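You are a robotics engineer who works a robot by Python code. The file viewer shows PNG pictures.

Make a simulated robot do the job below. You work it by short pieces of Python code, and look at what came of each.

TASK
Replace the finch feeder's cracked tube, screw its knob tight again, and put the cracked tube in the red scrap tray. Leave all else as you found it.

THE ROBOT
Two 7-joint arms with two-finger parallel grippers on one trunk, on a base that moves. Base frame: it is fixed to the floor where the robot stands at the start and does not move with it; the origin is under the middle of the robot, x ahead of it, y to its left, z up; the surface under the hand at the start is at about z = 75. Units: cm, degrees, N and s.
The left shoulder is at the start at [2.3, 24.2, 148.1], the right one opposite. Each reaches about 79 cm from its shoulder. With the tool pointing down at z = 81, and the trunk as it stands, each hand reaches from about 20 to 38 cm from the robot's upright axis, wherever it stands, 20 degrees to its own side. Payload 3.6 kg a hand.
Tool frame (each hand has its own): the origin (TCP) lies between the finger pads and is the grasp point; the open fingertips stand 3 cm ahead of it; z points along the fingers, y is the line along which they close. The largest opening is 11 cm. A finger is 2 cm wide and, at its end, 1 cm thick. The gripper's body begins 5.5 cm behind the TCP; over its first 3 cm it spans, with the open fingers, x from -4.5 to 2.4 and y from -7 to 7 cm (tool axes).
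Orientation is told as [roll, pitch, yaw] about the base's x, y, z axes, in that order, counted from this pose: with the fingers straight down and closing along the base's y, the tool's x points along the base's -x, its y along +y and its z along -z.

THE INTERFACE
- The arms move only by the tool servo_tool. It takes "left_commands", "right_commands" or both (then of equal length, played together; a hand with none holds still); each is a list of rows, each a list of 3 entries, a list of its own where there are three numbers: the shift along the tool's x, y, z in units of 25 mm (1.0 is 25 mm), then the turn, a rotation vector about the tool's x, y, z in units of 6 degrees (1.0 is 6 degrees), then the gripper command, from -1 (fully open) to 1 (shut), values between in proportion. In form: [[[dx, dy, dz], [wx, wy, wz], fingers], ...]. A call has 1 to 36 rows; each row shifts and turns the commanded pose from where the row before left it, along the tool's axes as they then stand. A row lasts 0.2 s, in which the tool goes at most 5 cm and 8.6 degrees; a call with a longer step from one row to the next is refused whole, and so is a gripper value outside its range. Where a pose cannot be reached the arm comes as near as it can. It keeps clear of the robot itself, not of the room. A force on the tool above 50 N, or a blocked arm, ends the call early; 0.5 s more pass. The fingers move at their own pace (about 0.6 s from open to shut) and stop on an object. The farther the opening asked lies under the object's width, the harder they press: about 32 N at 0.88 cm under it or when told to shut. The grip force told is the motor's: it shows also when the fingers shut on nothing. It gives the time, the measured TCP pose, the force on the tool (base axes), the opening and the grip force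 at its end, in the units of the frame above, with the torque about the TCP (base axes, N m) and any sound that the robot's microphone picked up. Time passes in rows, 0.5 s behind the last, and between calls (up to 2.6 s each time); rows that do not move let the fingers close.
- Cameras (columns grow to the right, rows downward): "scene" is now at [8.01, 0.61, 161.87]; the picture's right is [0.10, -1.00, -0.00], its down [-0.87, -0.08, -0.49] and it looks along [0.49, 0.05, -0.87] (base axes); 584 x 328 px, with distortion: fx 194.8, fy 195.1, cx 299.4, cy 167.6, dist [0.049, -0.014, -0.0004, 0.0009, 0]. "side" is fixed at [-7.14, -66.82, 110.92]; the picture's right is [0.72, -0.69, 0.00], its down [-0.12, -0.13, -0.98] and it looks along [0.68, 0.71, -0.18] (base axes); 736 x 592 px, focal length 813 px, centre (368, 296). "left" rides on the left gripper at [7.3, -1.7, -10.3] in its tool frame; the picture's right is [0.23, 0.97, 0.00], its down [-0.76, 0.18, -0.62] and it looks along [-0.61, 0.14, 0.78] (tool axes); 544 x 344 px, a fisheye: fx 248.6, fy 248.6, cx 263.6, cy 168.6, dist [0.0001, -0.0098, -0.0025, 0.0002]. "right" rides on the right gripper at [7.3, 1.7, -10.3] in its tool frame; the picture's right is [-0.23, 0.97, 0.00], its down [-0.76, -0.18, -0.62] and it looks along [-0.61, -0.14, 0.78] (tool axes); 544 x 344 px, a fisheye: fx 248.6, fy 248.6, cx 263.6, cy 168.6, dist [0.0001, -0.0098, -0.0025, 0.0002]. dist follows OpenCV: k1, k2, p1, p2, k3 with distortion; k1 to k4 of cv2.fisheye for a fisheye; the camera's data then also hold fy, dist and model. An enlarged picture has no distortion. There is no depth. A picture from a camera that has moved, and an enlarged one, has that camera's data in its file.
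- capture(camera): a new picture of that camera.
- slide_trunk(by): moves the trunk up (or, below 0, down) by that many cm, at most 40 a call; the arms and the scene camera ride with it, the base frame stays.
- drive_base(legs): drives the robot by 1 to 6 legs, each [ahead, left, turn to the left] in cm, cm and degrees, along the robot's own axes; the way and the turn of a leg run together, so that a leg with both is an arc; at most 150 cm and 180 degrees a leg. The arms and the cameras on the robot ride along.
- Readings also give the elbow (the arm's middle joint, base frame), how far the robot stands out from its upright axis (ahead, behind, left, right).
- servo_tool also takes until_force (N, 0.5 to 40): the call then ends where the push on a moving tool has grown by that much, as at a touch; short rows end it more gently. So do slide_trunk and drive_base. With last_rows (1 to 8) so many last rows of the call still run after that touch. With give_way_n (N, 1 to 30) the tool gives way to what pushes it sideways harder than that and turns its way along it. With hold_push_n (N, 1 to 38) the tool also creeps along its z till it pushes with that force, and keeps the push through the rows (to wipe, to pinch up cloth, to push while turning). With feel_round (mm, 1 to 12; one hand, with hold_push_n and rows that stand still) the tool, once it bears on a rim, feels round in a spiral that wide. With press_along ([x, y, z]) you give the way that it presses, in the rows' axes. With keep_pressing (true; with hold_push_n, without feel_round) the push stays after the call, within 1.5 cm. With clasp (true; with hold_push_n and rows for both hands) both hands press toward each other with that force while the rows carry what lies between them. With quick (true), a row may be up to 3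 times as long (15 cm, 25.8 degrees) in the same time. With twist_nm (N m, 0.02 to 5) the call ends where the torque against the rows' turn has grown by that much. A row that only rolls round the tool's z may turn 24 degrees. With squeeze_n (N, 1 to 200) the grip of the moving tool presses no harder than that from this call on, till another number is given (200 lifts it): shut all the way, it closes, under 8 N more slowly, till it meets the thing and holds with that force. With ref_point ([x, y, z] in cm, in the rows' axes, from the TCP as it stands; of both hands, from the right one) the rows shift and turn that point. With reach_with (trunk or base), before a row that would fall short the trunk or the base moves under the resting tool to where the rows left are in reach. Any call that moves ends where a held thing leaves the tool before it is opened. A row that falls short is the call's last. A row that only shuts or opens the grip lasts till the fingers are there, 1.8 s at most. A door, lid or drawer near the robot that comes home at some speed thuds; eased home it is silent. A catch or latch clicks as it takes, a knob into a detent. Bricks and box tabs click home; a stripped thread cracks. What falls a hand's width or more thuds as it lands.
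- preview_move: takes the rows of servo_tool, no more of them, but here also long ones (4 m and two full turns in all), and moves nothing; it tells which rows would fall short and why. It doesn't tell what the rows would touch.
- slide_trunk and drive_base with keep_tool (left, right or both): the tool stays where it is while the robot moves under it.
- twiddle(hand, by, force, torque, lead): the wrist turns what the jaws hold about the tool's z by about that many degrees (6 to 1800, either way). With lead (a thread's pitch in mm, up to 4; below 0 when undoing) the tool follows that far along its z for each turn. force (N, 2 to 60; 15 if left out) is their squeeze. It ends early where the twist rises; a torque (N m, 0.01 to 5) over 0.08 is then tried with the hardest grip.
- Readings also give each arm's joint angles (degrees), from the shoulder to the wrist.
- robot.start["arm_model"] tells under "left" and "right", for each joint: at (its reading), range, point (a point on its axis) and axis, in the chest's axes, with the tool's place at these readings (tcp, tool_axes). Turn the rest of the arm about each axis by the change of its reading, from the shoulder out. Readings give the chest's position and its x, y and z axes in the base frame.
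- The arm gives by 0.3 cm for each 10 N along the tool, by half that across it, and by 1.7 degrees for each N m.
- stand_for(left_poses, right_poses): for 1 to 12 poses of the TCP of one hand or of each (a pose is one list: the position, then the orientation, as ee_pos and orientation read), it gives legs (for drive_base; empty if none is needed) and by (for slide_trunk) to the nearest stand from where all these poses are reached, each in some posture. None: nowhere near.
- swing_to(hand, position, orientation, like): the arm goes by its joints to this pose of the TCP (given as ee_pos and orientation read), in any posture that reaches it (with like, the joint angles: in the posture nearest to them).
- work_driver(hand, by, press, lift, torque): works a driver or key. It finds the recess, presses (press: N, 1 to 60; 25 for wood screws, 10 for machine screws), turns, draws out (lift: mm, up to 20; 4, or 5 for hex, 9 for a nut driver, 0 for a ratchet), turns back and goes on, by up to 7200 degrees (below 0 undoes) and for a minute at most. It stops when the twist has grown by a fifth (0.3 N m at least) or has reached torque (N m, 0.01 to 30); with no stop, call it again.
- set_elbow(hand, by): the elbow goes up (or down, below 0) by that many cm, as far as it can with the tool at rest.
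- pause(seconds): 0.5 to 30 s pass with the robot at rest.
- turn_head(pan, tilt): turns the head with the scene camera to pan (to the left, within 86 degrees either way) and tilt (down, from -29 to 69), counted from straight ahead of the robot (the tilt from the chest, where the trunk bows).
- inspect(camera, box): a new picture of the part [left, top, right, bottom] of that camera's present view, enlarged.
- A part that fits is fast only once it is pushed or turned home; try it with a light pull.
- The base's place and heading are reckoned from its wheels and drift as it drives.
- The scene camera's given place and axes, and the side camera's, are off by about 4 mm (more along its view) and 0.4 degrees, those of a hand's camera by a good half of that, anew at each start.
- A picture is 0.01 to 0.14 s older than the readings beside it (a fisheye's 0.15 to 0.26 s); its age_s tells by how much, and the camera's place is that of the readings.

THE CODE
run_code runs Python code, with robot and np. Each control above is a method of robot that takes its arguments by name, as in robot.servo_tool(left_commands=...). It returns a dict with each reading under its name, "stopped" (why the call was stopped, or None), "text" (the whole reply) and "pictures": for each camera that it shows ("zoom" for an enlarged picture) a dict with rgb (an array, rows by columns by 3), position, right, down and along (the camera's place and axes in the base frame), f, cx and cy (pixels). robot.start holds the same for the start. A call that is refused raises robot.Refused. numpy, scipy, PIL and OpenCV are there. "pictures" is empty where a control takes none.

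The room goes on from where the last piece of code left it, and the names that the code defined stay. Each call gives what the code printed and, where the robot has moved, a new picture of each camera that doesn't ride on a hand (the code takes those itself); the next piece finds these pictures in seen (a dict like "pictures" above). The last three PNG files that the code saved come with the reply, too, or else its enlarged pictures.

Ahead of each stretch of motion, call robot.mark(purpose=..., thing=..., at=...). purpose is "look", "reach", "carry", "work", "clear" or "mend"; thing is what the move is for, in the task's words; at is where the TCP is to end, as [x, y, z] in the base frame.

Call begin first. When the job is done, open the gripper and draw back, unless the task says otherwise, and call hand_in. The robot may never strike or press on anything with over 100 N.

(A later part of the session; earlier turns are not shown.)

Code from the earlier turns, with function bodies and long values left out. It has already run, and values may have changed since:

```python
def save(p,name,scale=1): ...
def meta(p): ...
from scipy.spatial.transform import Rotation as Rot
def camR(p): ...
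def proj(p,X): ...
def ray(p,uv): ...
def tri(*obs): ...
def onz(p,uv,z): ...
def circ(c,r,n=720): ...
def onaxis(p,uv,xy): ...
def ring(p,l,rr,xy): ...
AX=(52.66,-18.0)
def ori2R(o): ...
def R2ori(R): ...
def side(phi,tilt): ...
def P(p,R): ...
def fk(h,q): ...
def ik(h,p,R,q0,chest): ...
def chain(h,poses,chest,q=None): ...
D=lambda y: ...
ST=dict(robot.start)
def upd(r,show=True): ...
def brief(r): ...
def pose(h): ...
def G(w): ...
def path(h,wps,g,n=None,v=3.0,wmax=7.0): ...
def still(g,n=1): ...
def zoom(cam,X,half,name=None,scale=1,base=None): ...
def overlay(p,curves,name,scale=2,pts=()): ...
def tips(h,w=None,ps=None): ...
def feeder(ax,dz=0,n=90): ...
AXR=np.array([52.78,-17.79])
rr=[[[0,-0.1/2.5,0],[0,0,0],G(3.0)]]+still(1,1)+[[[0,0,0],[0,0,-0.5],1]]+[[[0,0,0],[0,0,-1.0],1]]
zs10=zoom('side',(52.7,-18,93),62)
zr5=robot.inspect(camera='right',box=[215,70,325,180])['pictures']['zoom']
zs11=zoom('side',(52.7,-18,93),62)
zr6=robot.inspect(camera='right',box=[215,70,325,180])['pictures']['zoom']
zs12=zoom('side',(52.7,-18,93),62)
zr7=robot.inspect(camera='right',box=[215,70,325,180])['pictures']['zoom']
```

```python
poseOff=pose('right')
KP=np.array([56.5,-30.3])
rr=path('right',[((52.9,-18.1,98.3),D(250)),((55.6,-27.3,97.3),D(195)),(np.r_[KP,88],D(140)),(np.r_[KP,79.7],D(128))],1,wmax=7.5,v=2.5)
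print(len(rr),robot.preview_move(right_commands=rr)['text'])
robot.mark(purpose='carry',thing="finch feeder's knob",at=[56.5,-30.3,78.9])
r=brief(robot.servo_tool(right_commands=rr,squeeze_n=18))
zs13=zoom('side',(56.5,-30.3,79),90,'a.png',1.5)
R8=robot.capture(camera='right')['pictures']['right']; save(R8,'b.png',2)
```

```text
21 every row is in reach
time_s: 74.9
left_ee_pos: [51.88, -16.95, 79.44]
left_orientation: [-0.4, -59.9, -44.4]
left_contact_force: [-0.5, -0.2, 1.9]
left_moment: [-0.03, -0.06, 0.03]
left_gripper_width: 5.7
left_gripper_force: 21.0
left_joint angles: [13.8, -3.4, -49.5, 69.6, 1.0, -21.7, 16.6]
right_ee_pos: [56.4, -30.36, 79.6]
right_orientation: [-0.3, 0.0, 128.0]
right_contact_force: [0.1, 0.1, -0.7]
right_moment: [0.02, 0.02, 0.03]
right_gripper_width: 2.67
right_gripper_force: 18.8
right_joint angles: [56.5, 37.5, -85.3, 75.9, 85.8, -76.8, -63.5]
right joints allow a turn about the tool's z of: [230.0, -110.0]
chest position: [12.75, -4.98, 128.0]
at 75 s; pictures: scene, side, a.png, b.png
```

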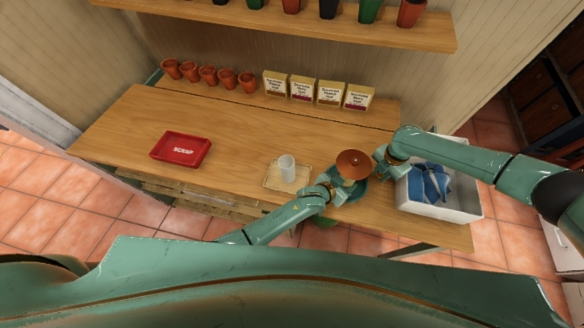

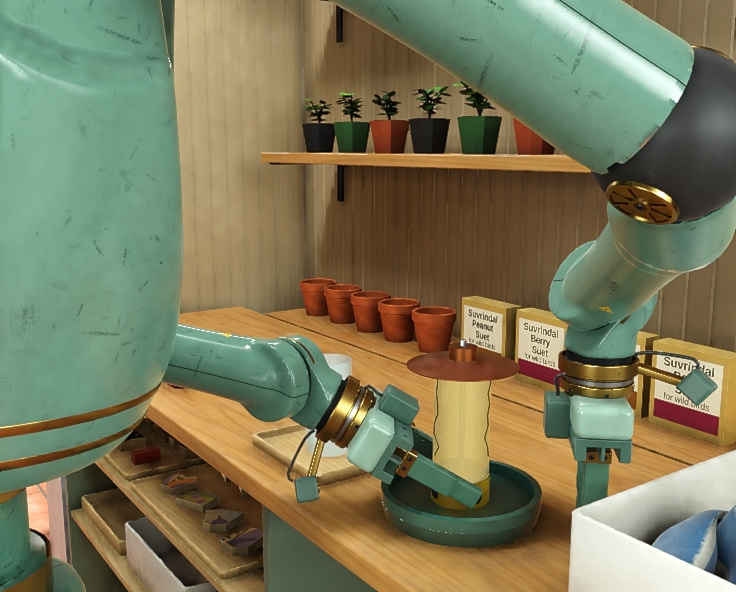

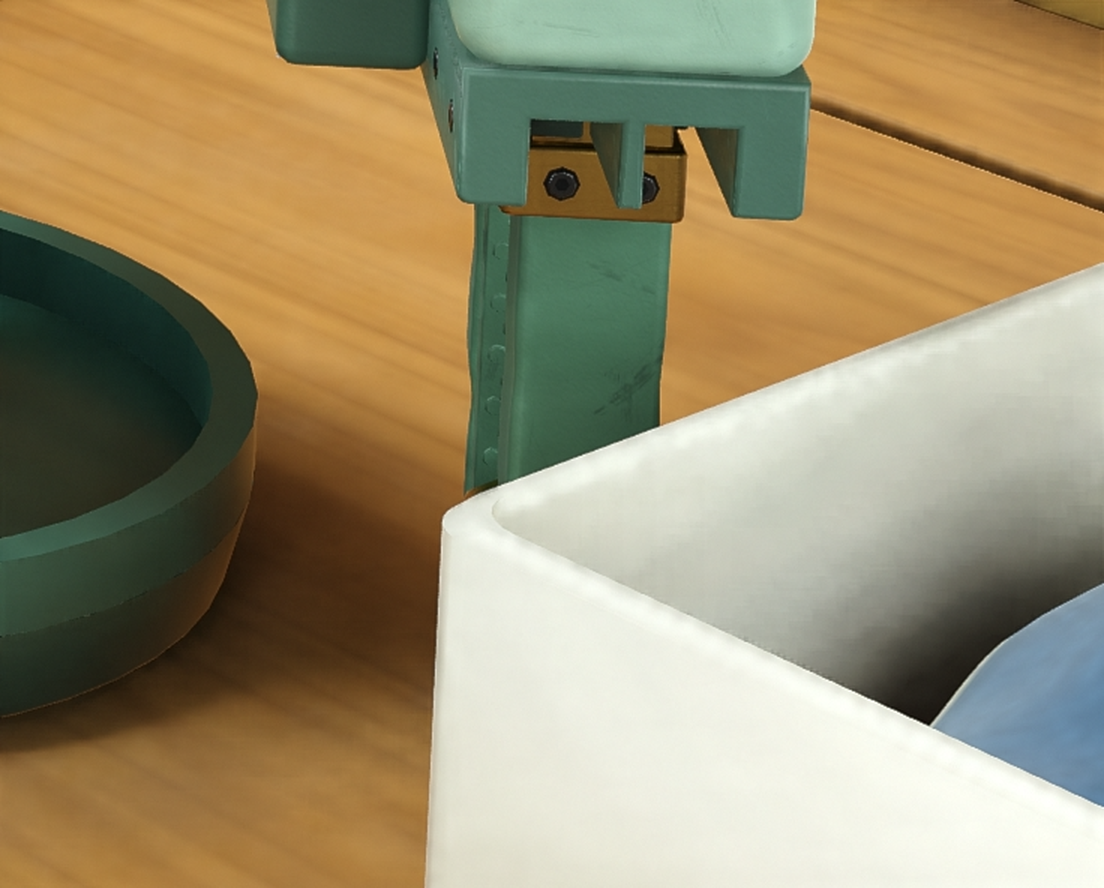

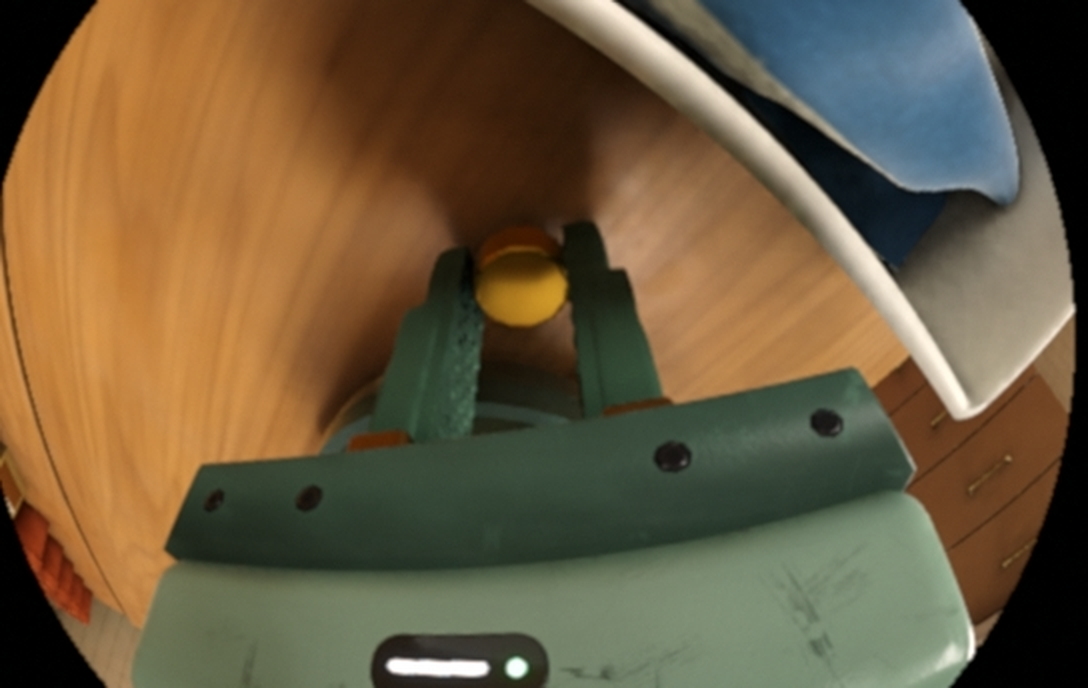

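```python
def lin(h,d,n,g):
    R=pose(h)[1]; s=(R.T@np.array(d,float)/n/2.5).tolist(); return [[s,[0,0,0],float(g)] for _ in range(n)]
r=brief(robot.servo_tool(right_commands=lin('right',(0,0,-1.2),10,1),until_force=2.0))
zr8=robot.inspect(camera='right',box=[215,70,325,180])['pictures']['zoom']; save(zr8,'a.png',1.5)
```

```text
time_s: 77.2
left_ee_pos: [51.88, -16.95, 79.44]
left_orientation: [-0.4, -59.9, -44.4]
left_contact_force: [-0.9, 0.4, 2.4]
left_moment: [-0.07, 0.04, 0.03]
left_gripper_width: 5.7
left_gripper_force: 21.1
left_joint angles: [13.8, -3.4, -49.5, 69.7, 1.0, -21.8, 16.6]
right_ee_pos: [56.55, -30.26, 78.92]
right_orientation: [-0.2, 0.0, 128.0]
right_contact_force: [-0.3, 0.2, -0.4]
right_moment: [-0.03, 0.01, -0.02]
right_gripper_width: 2.67
right_gripper_force: 18.9
right_joint angles: [55.9, 36.7, -85.2, 74.2, 85.3, -76.0, -64.5]
right joints allow a turn about the tool's z of: [230.0, -100.0]
chest position: [12.75, -4.97, 128.0]
stopped in row 9 (right hand): the force on the tool changed by as much as was asked; the commanded pose now lies on the row's line, as far along as the tool got
at 77 s; pictures: scene, side, a.png
```

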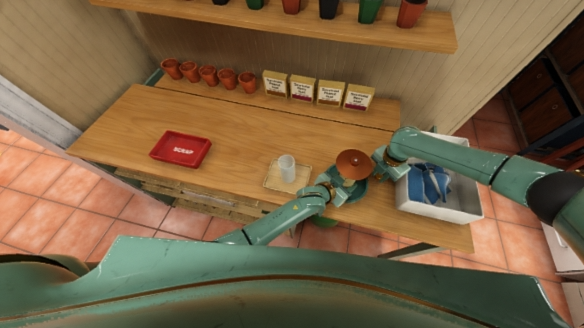

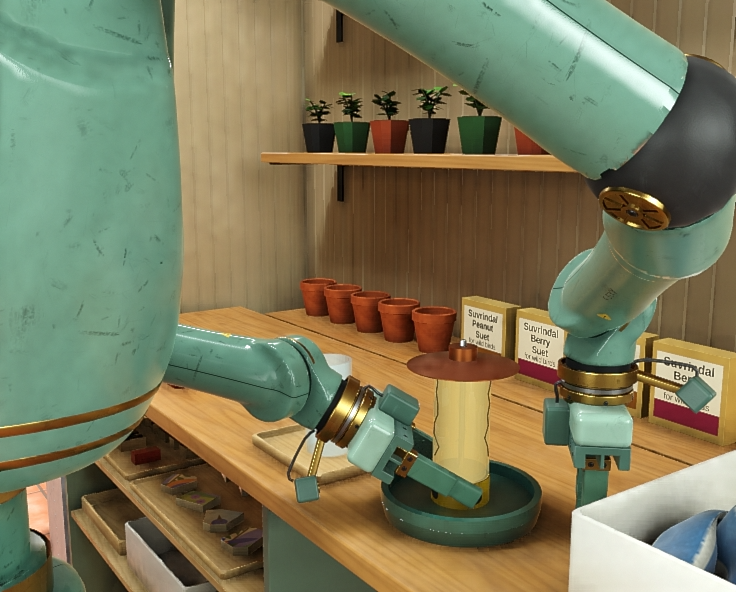

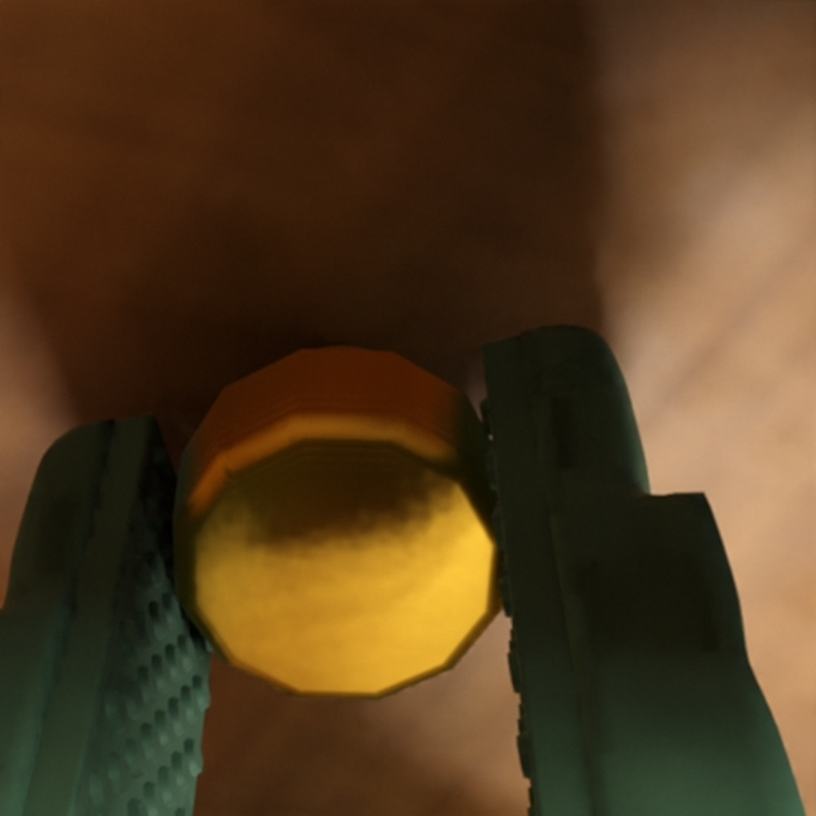

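```python
poseKnob=pose('right')
robot.mark(purpose='clear',thing="finch feeder's knob",at=[56.55,-30.26,78.9])
r=upd(robot.servo_tool(right_commands=still(G(4.6),1)),False); print(r['right_gripper_width'],r['right_ee_pos'])
zr9=robot.inspect(camera='right',box=[215,70,325,180])['pictures']['zoom']; save(zr9,'a.png',1)
robot.mark(purpose='reach',thing="finch feeder's roof",at=[52.8,-17.82,94.3])
AXR=np.array([52.79,-17.83])
rr=path('right',[((56.55,-30.26,83),D(128)),((56.3,-29.6,93),D(128)),((54.3,-23,97.8),D(128)),(np.r_[AXR,97.0],D(128)),(np.r_[AXR,94.45],D(128))],G(4.6),v=2.2)
r=brief(robot.servo_tool(right_commands=rr))
zs14=zoom('side',(52.7,-18,93),62); overlay(zs14,feeder(AX),'b.png',1.5,tips('right'))
zr10=robot.inspect(camera='right',box=[215,70,325,180])['pictures']['zoom']; save(zr10,'c.png',1.5)
```

```text
4.55 [56.4, -30.1, 78.85]
time_s: 81.4
left_ee_pos: [51.94, -17.02, 79.48]
left_orientation: [-0.4, -59.9, -44.4]
left_contact_force: [0.4, -0.4, 0.8]
left_moment: [-0.03, 0.01, 0.02]
left_gripper_width: 5.7
left_gripper_force: 21.2
left_joint angles: [13.8, -3.4, -49.6, 69.6, 1.0, -21.7, 16.5]
right_ee_pos: [52.9, -17.82, 94.33]
right_orientation: [-0.2, 0.0, 128.0]
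right_contact_force: [0.9, 0.4, -1.0]
right_moment: [0.0, -0.02, 0.02]
right_gripper_width: 4.55
right_gripper_force: 0.0
right_joint angles: [72.4, 33.1, -88.5, 102.1, 100.7, -100.5, -27.1]
right joints allow a turn about the tool's z of: [200.0, -150.0]
chest position: [12.76, -4.98, 128.0]
at 81 s; pictures: scene, side, a.png, b.png, c.png
```

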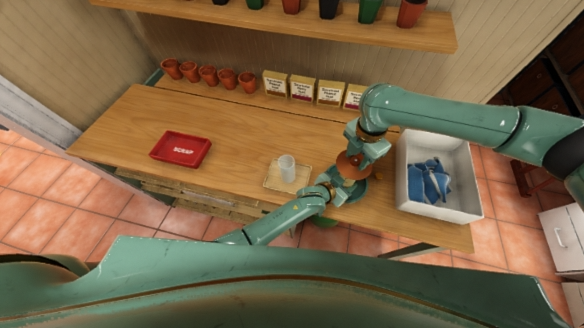

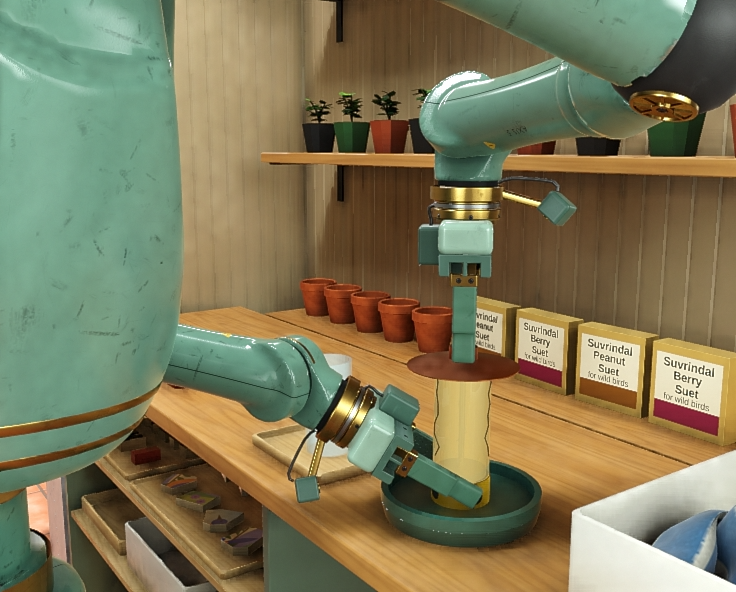

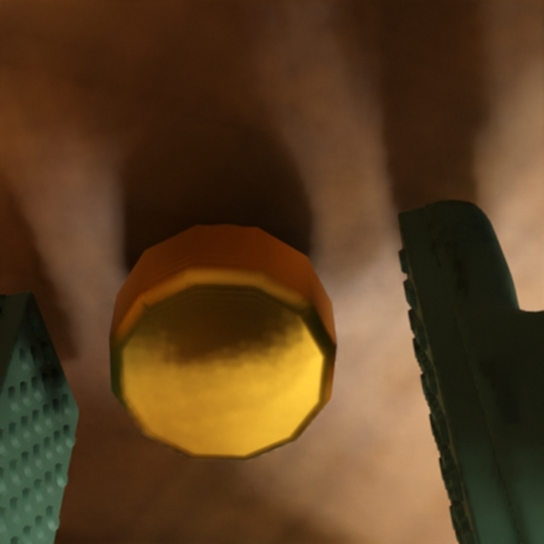

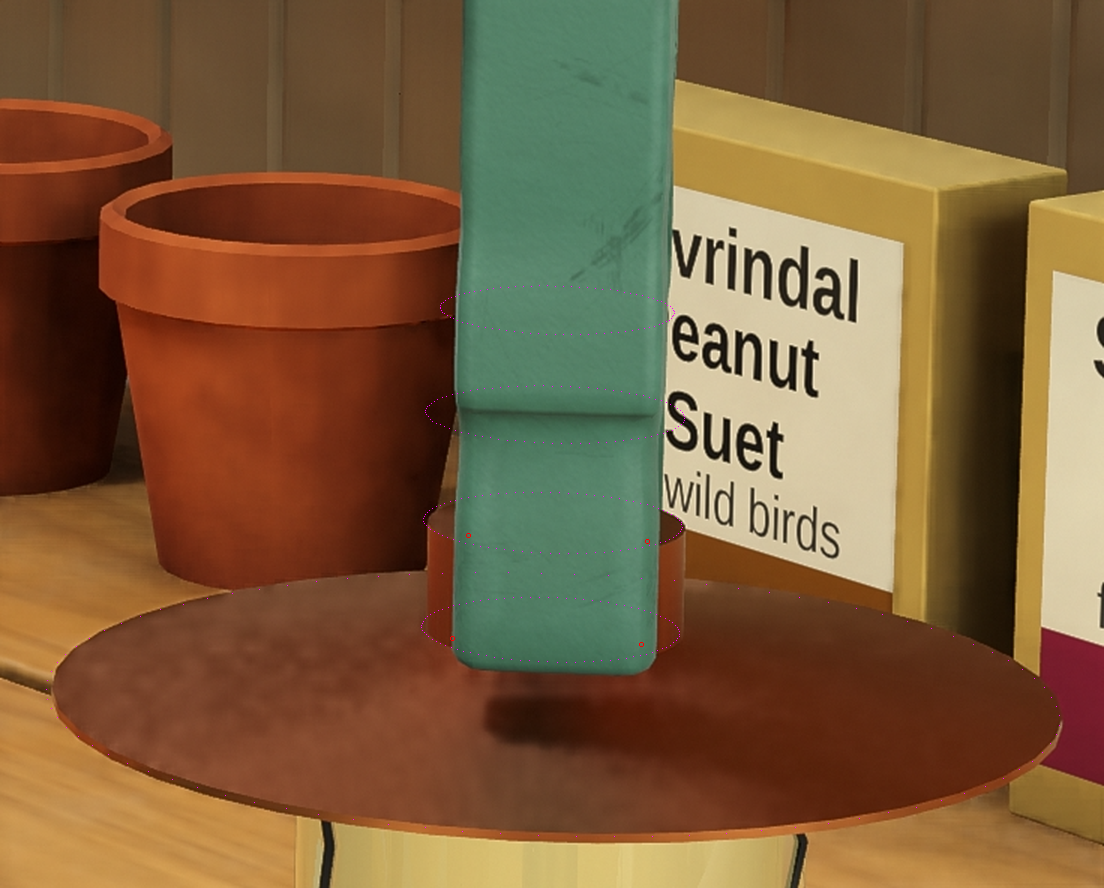

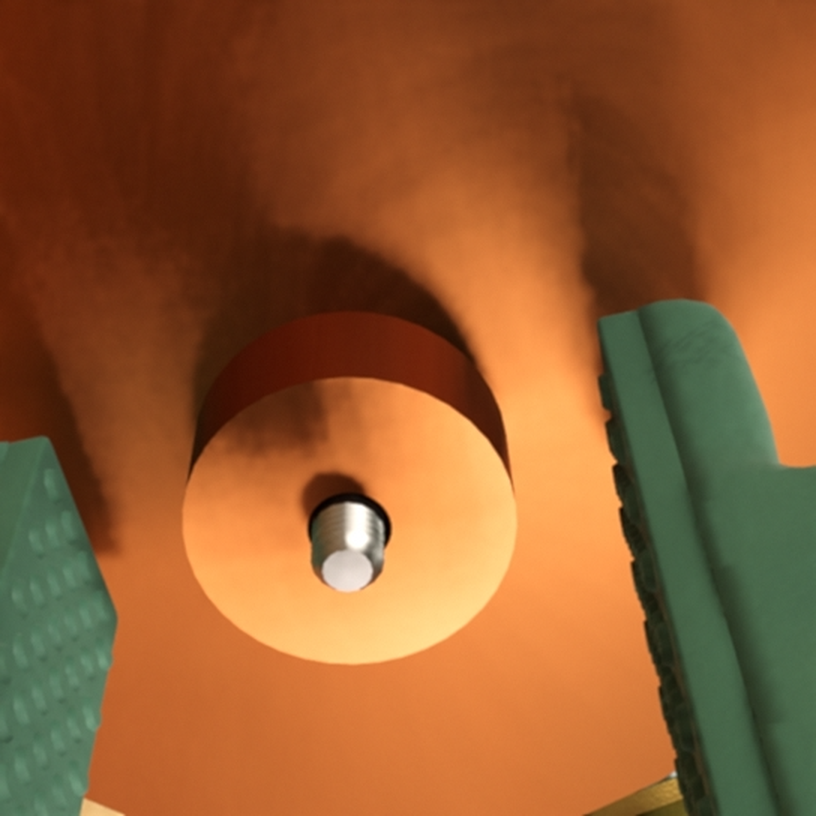

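```python
CMD={'right':(np.array([52.85,-17.83,94.35]),D(128)),'left':(np.array([51.85,-16.94,79.42]),side(-44.6,30))}
meas=pose
def pose(h): return CMD[h][0].copy(),CMD[h][1].copy()
def integ(h,rows):
    p,R=pose(h)
    for s,w,g in rows:
        p=p+R@np.array(s)*2.5; R=R@Rot.from_rotvec(np.radians(np.array(w)*6)).as_matrix()
    CMD[h]=(p,R)
def go(left=None,right=None,show=True,**kw):
    a={}
    if left and right:
        while len(left)<len(right): left=left+still(left[-1][2])
        while len(right)<len(left): right=right+still(right[-1][2])
    if left: a['left_commands']=left
    if right: a['right_commands']=right
    r=robot.servo_tool(**a,**kw)
    brief(r) if show or r['stopped'] else upd(r,False)
    for h,rows in (('left',left),('right',right)):
        if rows:
            integ(h,rows)
            if r['stopped'] or 'hold_push_n' in kw or 'give_way_n' in kw: CMD[h]=meas(h)
    return r
def tips(h,w=None,ps=None):
    p,R=ps or meas(h); w=ST[h+'_gripper_width'] if w is None else w
    return [p+R@np.array((x,s*w/2,3)) for s in(-1,1) for x in (1,-1)]
r=go(right=lin('right',(0,0,-0.1),1,G(3.3))+still(1,1),squeeze_n=18)
poseRoof=pose('right')
zr11=robot.inspect(camera='right',box=[215,70,325,180])['pictures']['zoom']; save(zr11,'a.png',1.5)
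zs15=zoom('side',(52.7,-18,93),62)
robot.mark(purpose='carry',thing="finch feeder's roof",at=[52.85,-17.83,98.5])
r=go(right=path('right',[(poseRoof[0]+(0,0,4.2),None)],1,n=5))
zs16=zoom('side',(52.7,-18,93),62); overlay(zs16,feeder(AX),'b.png',1.5,tips('right'))
L5=robot.capture(camera='left')['pictures']['left']; save(L5,'c.png',2)
zc6=zoom('scene',(52.7,-18,91),40); Rroof=robot.capture(camera='right')['pictures']['right']
zr12=robot.inspect(camera='right',box=[215,70,325,180])['pictures']['zoom']
```

```text
time_s: 82.7
left_ee_pos: [51.93, -17.02, 79.48]
left_orientation: [-0.4, -59.9, -44.4]
left_contact_force: [0.3, -0.3, 2.1]
left_moment: [-0.03, -0.1, 0.02]
left_gripper_width: 5.7
left_gripper_force: 20.9
left_joint angles: [13.8, -3.4, -49.5, 69.6, 0.9, -21.7, 16.5]
right_ee_pos: [52.95, -17.86, 94.32]
right_orientation: [-0.2, 0.0, 128.1]
right_contact_force: [0.0, -0.3, 1.6]
right_moment: [0.04, 0.04, 0.0]
right_gripper_width: 2.75
right_gripper_force: 15.3
right_joint angles: [72.2, 33.2, -88.5, 102.0, 100.5, -100.4, -27.4]
right joints allow a turn about the tool's z of: [200.0, -150.0]
chest position: [12.76, -4.98, 128.0]
time_s: 84.2
left_ee_pos: [51.94, -17.02, 79.48]
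left_orientation: [-0.4, -59.9, -44.4]
left_contact_force: [0.9, 1.0, 2.1]
left_moment: [0.01, -0.07, 0.03]
left_gripper_width: 5.7
left_gripper_force: 21.2
left_joint angles: [13.8, -3.4, -49.5, 69.6, 1.0, -21.7, 16.5]
right_ee_pos: [52.84, -17.94, 98.43]
right_orientation: [-0.2, 0.0, 128.1]
right_contact_force: [0.3, -0.1, -0.5]
right_moment: [-0.04, 0.02, 0.0]
right_gripper_width: 2.75
right_gripper_force: 16.0
right_joint angles: [77.6, 34.3, -88.1, 105.3, 107.3, -104.2, -24.1]
right joints allow a turn about the tool's z of: [200.0, -150.0]
chest position: [12.77, -4.99, 128.0]
at 84 s; pictures: scene, side, a.png, b.png, c.png
```

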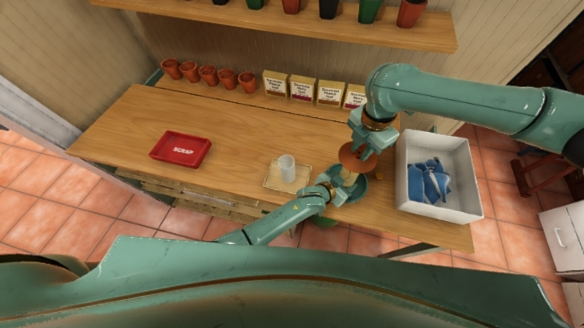

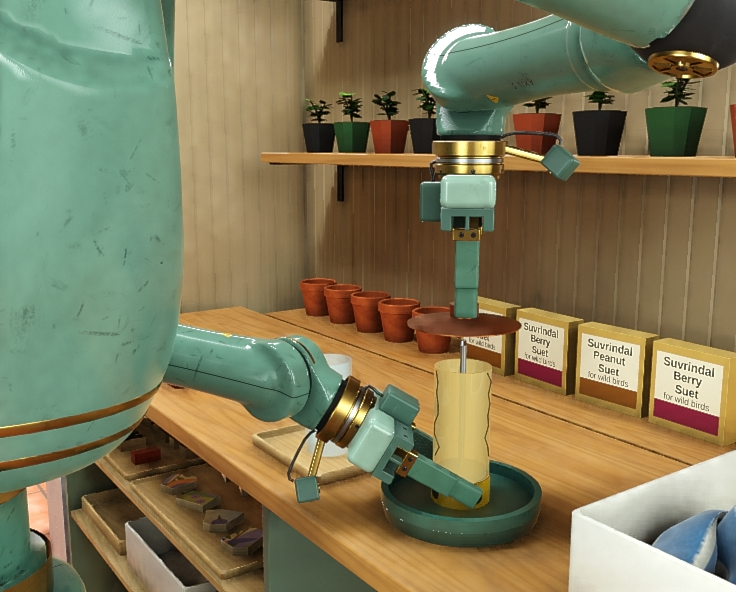

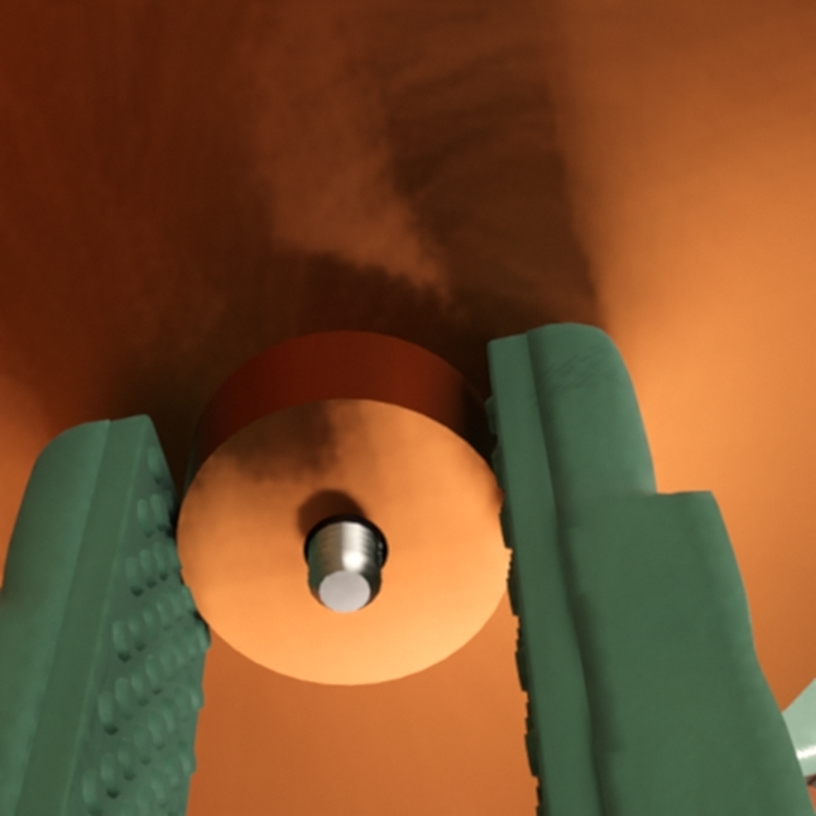

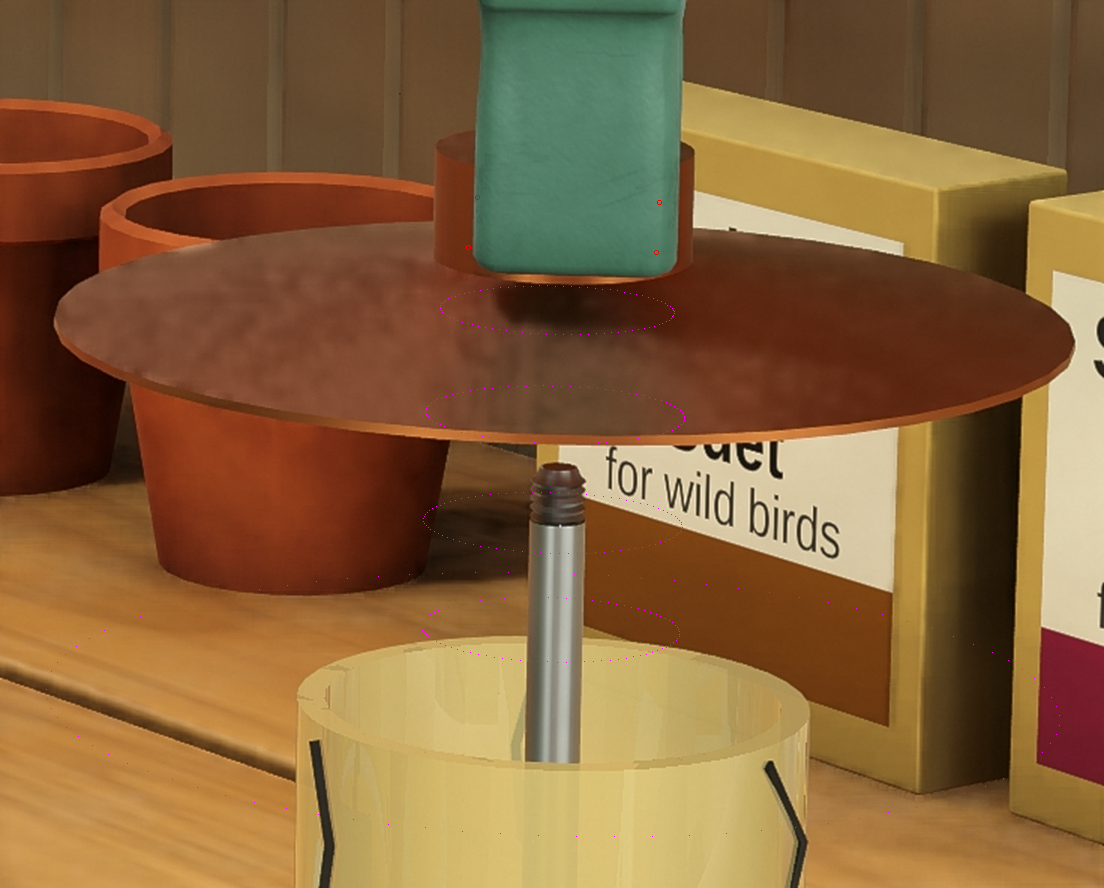

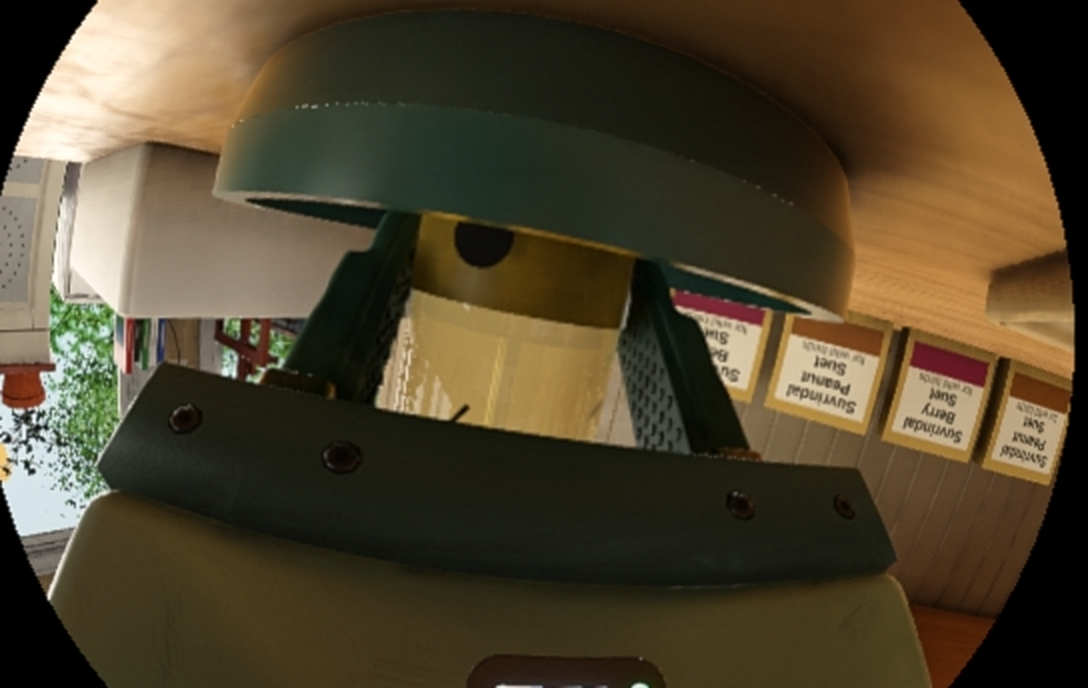

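```python
poseCollar=pose('left')
robot.mark(purpose='reach',thing="cracked tube",at=[51.9,-17.0,85.5])
rr=path('right',[((53,-21,100),None),((53.5,-35,100.5),None)],1,n=8)
lr=still(G(7.6),2)+path('left',[(poseCollar[0]+(0.05,-0.05,6.1),None)],G(7.6),n=6)
r=go(left=lr,right=rr,show=False)
r=go(left=still(1,1),squeeze_n=12)
poseOld=pose('left')
zs17=zoom('side',(52,-17,85),110); overlay(zs17,feeder(AX),'a.png',1.5,tips('left'))
zl5=robot.inspect(camera='left',box=[165,10,375,220])['pictures']['zoom']; save(zl5,'b.png',1.5)
zc7=zoom('scene',(54,-22,84),45); overlay(zc7,feeder(AX),'c.png',2)
```

```text
time_s: 88.1
left_ee_pos: [52.03, -17.14, 85.5]
left_orientation: [-0.4, -59.8, -44.2]
left_contact_force: [-1.1, -0.4, 1.1]
left_mean force: [0.08, 0.08, 0.15]
left_moment: [-0.02, 0.06, 0.01]
left_gripper_width: 5.57
left_gripper_force: 9.6
left_joint angles: [13.1, -1.4, -49.4, 84.4, 7.8, -36.7, 18.1]
right_ee_pos: [53.53, -35.21, 100.52]
right_orientation: [-0.2, 0.0, 128.1]
right_contact_force: [-0.2, -0.1, -1.0]
right_mean force: [-0.03, 0.05, -0.73]
right_moment: [0.0, 0.0, -0.03]
right_gripper_width: 2.75
right_gripper_force: 15.7
right_joint angles: [75.9, 59.7, -81.9, 107.7, 110.9, -102.7, -48.2]
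left joints allow a turn about the tool's z of: [320.0, -10.0]
chest position: [12.76, -4.98, 128.0]
at 88 s; pictures: scene, side, a.png, b.png, c.png
```

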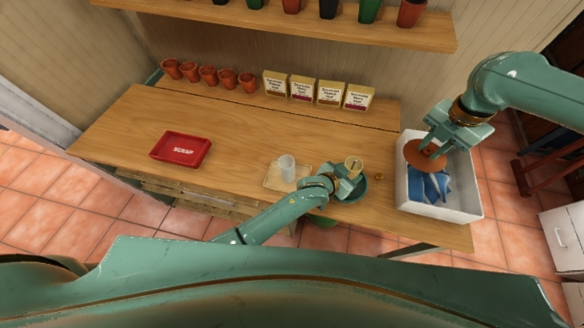

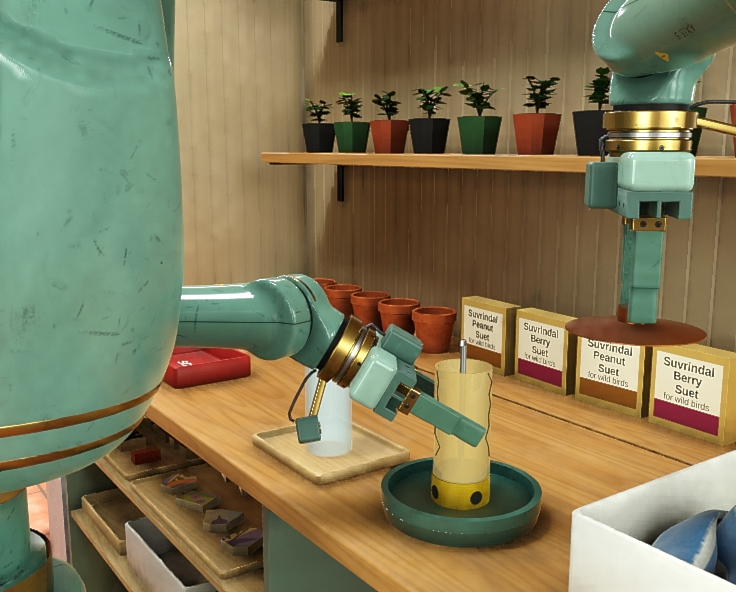

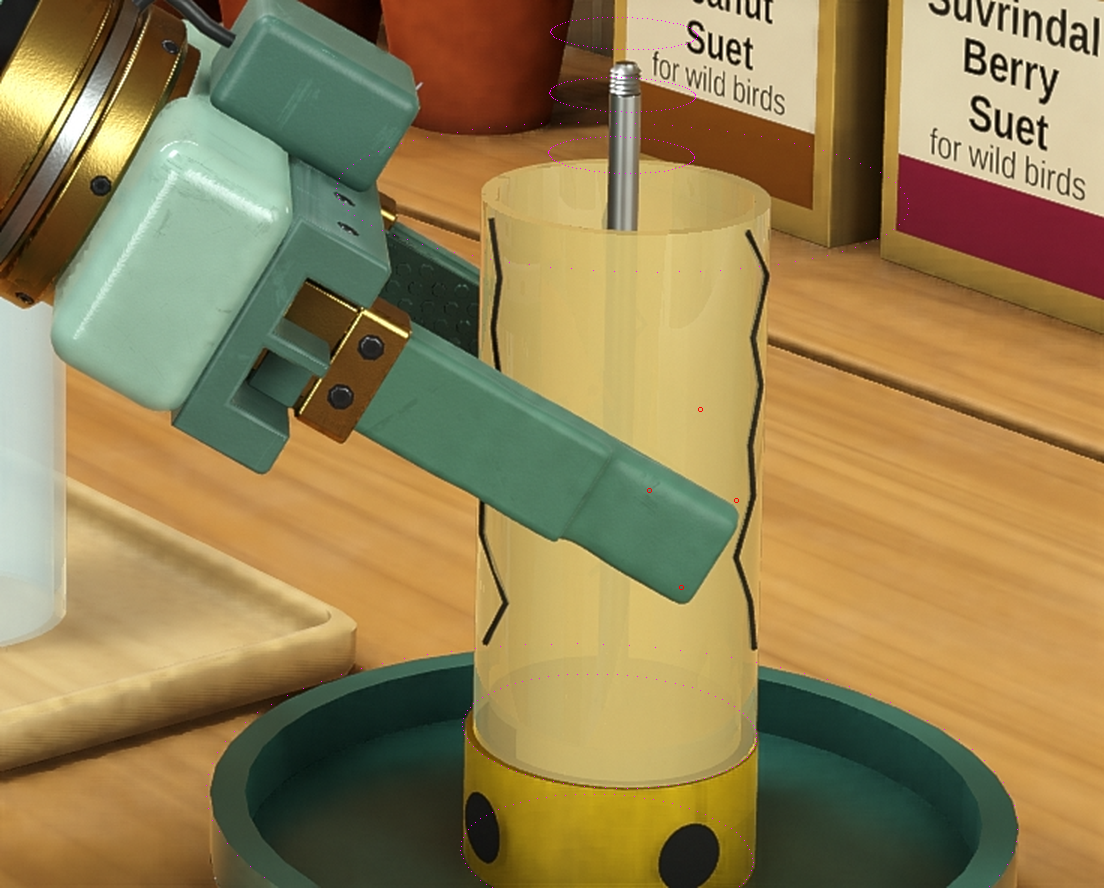

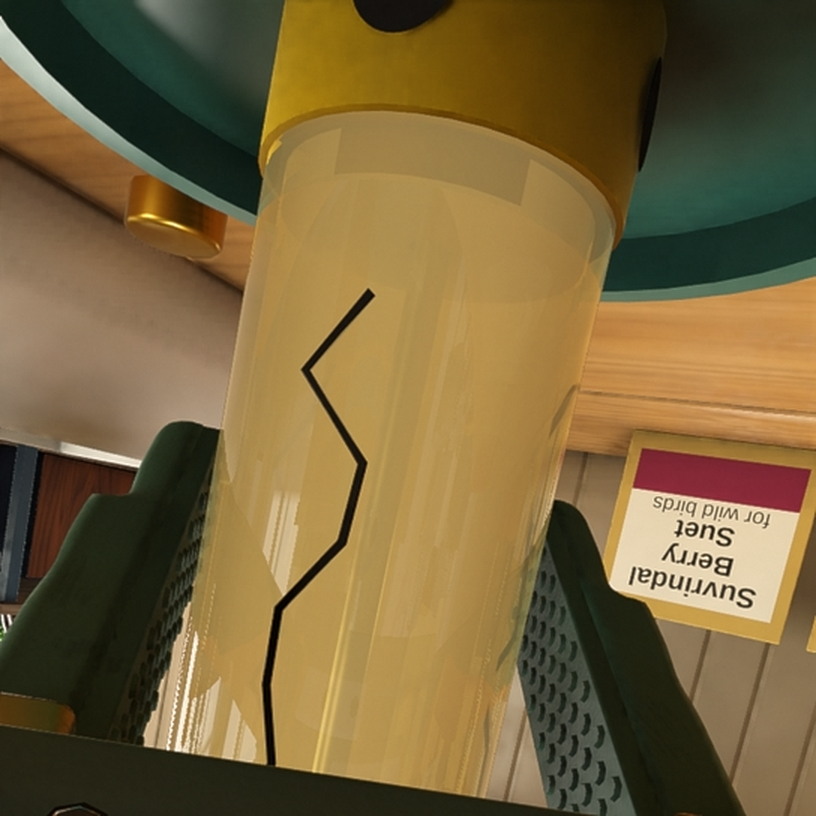

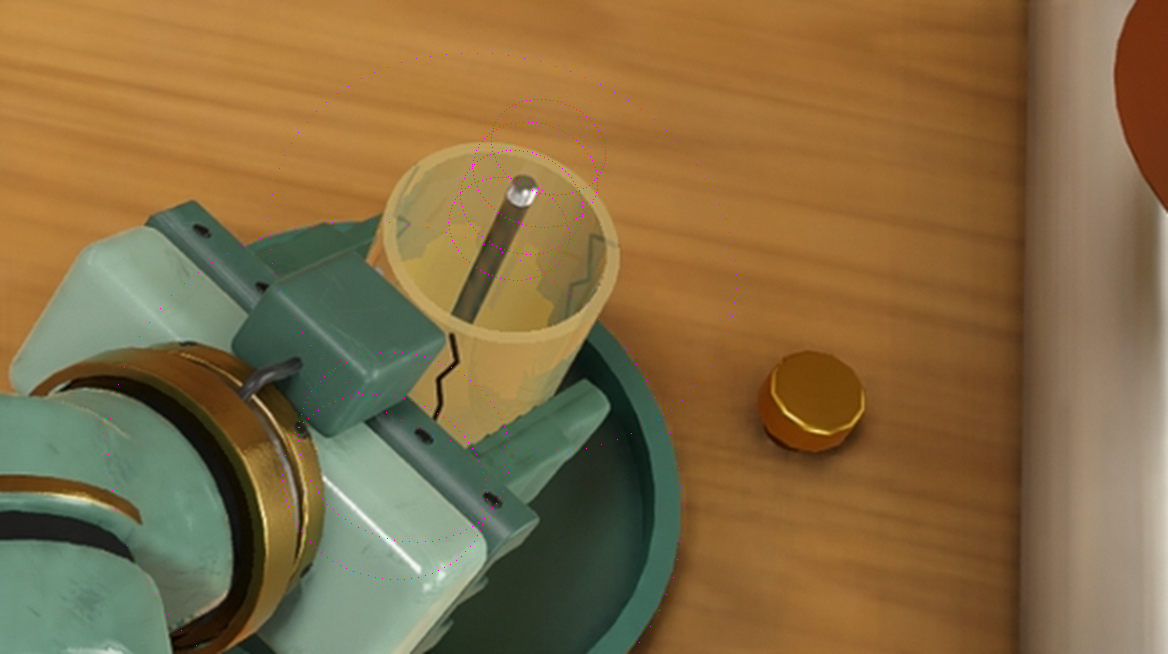

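```python
zc8=zoom('scene',(61,46.4,77),45); overlay(zc8,[circ((61.1,46.4,75.5),2.8,90)],'a.png',2,[(56.6,56.5,78.5),(53.6,38,78.5),(66,36.5,78.5),(68.5,54.4,78.5)])
zc9=zoom('scene',(53.6,3.2,81),40); overlay(zc9,[circ((53.65,3.1,75.6),2.8,90),circ((53.65,3.1,86.6),2.8,90)],'b.png',2)
def U(phi): return np.array([np.cos(np.radians(phi)),np.sin(np.radians(phi))])
SC=np.array([61.1,46.4]); ps=SC-1.1*U(15); p0=poseOld[0]
lr=path('left',[(p0+(0,0,1.2),None),(p0+(0,0,14.8),None),((52.3,-13,101.5),side(-42,30)),((55,12,99),side(-15,30)),((59.5,40,90),side(12,30)),(np.r_[ps,86],side(15,30)),(np.r_[ps,82.6],side(15,30))],1,v=3.0)
print(len(lr),robot.preview_move(left_commands=lr)['text'])
```

```text
30 every row is in reach
at 88 s; pictures: scene, side, a.png, b.png
```

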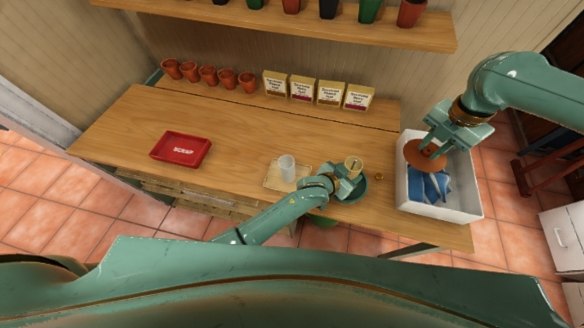

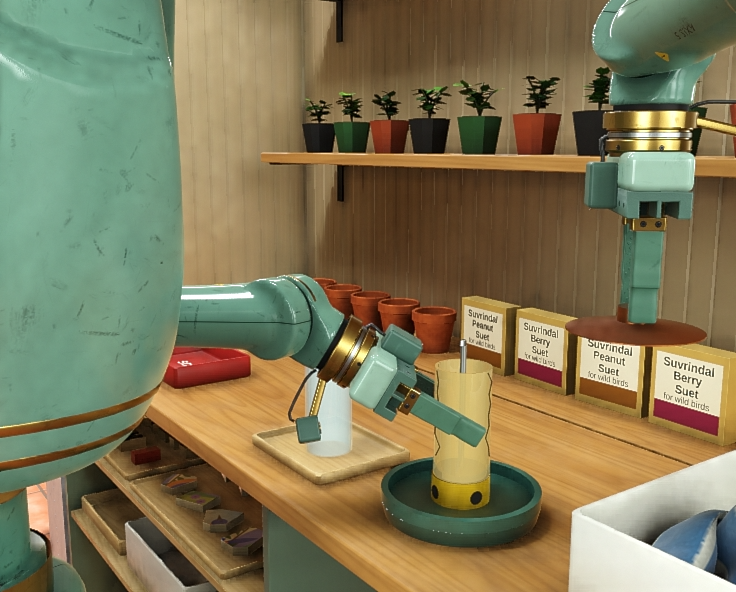

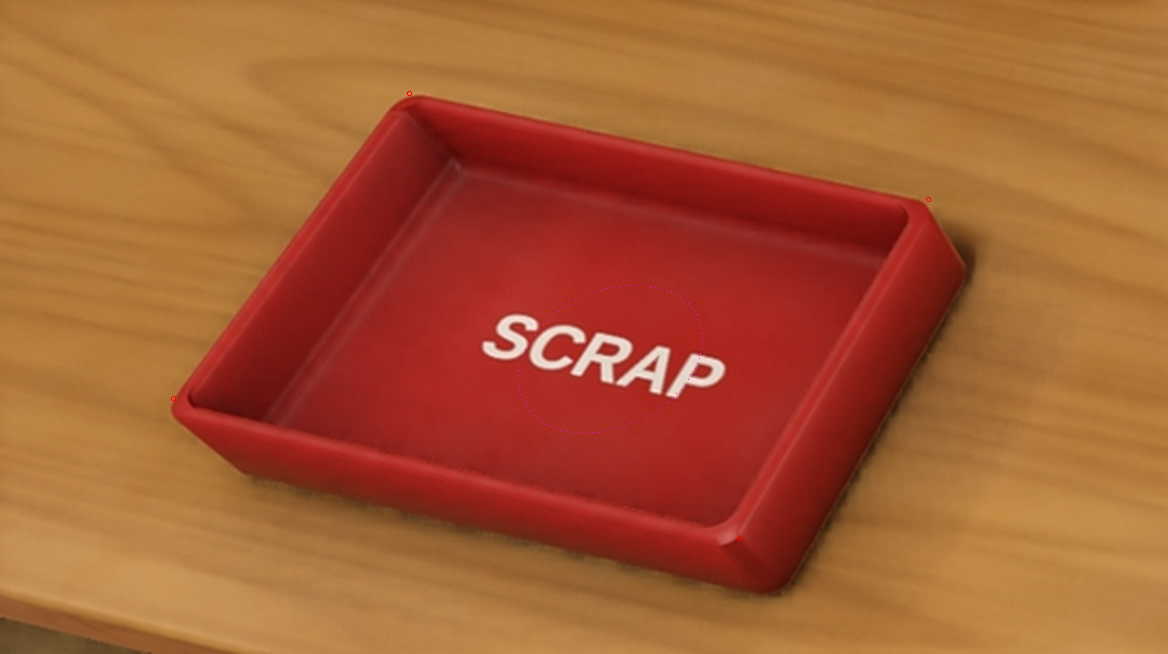

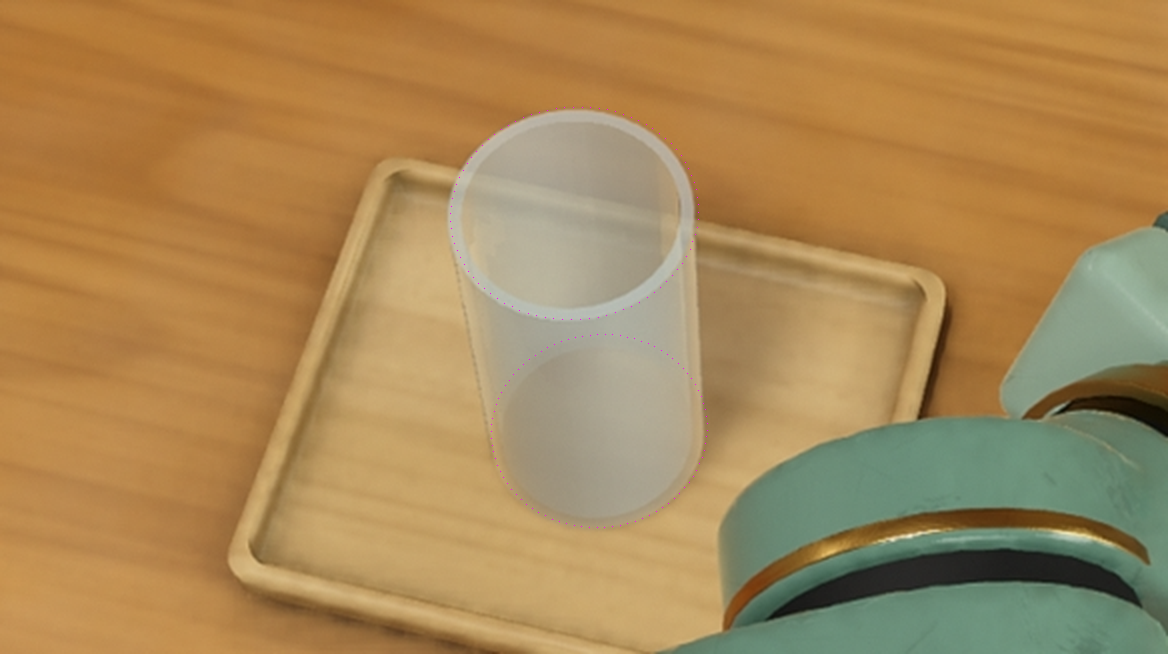

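```python
robot.mark(purpose='carry',thing="cracked tube",at=[float(ps[0]),float(ps[1]),81.9])
lr=lin('left',(0,0,0.3),1,1)+lin('left',(0,0,0.5),1,1)+lin('left',(0,0,0.8),1,1)+lin('left',(0,0,1.5),1,1)+lin('left',(0,0,10.6),4,1)+lin('left',(0,0,1.4),1,1)
r=go(left=lr)
zs18=zoom('side',(52,-17,90),170); overlay(zs18,feeder(AX),'a.png',1.5,tips('left'))
zl6=robot.inspect(camera='left',box=[165,10,375,220])['pictures']['zoom']; save(zl6,'b.png',1.5)
zs19=robot.inspect(camera='side',box=[400,430,525,530])['pictures']['zoom']; save(zs19,'c.png',1)
```

```text
time_s: 91.0
left_ee_pos: [51.93, -17.37, 100.61]
left_orientation: [-0.2, -59.7, -44.4]
left_contact_force: [0.1, -0.4, 0.2]
left_moment: [0.01, -0.04, 0.01]
left_gripper_width: 5.57
left_gripper_force: 9.2
left_joint angles: [16.8, -5.0, -47.2, 108.5, 20.9, -71.7, 25.6]
right_ee_pos: [53.54, -35.23, 100.51]
right_orientation: [-0.2, 0.0, 128.1]
right_contact_force: [-0.2, 0.3, -0.3]
right_moment: [0.03, -0.01, 0.02]
right_gripper_width: 2.75
right_gripper_force: 15.6
right_joint angles: [75.9, 59.7, -81.9, 107.8, 110.9, -102.7, -48.2]
left joints allow a turn about the tool's z of: [340.0, 0.0]
chest position: [12.78, -5.0, 127.99]
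at 91 s; pictures: scene, side, a.png, b.png, c.png
```

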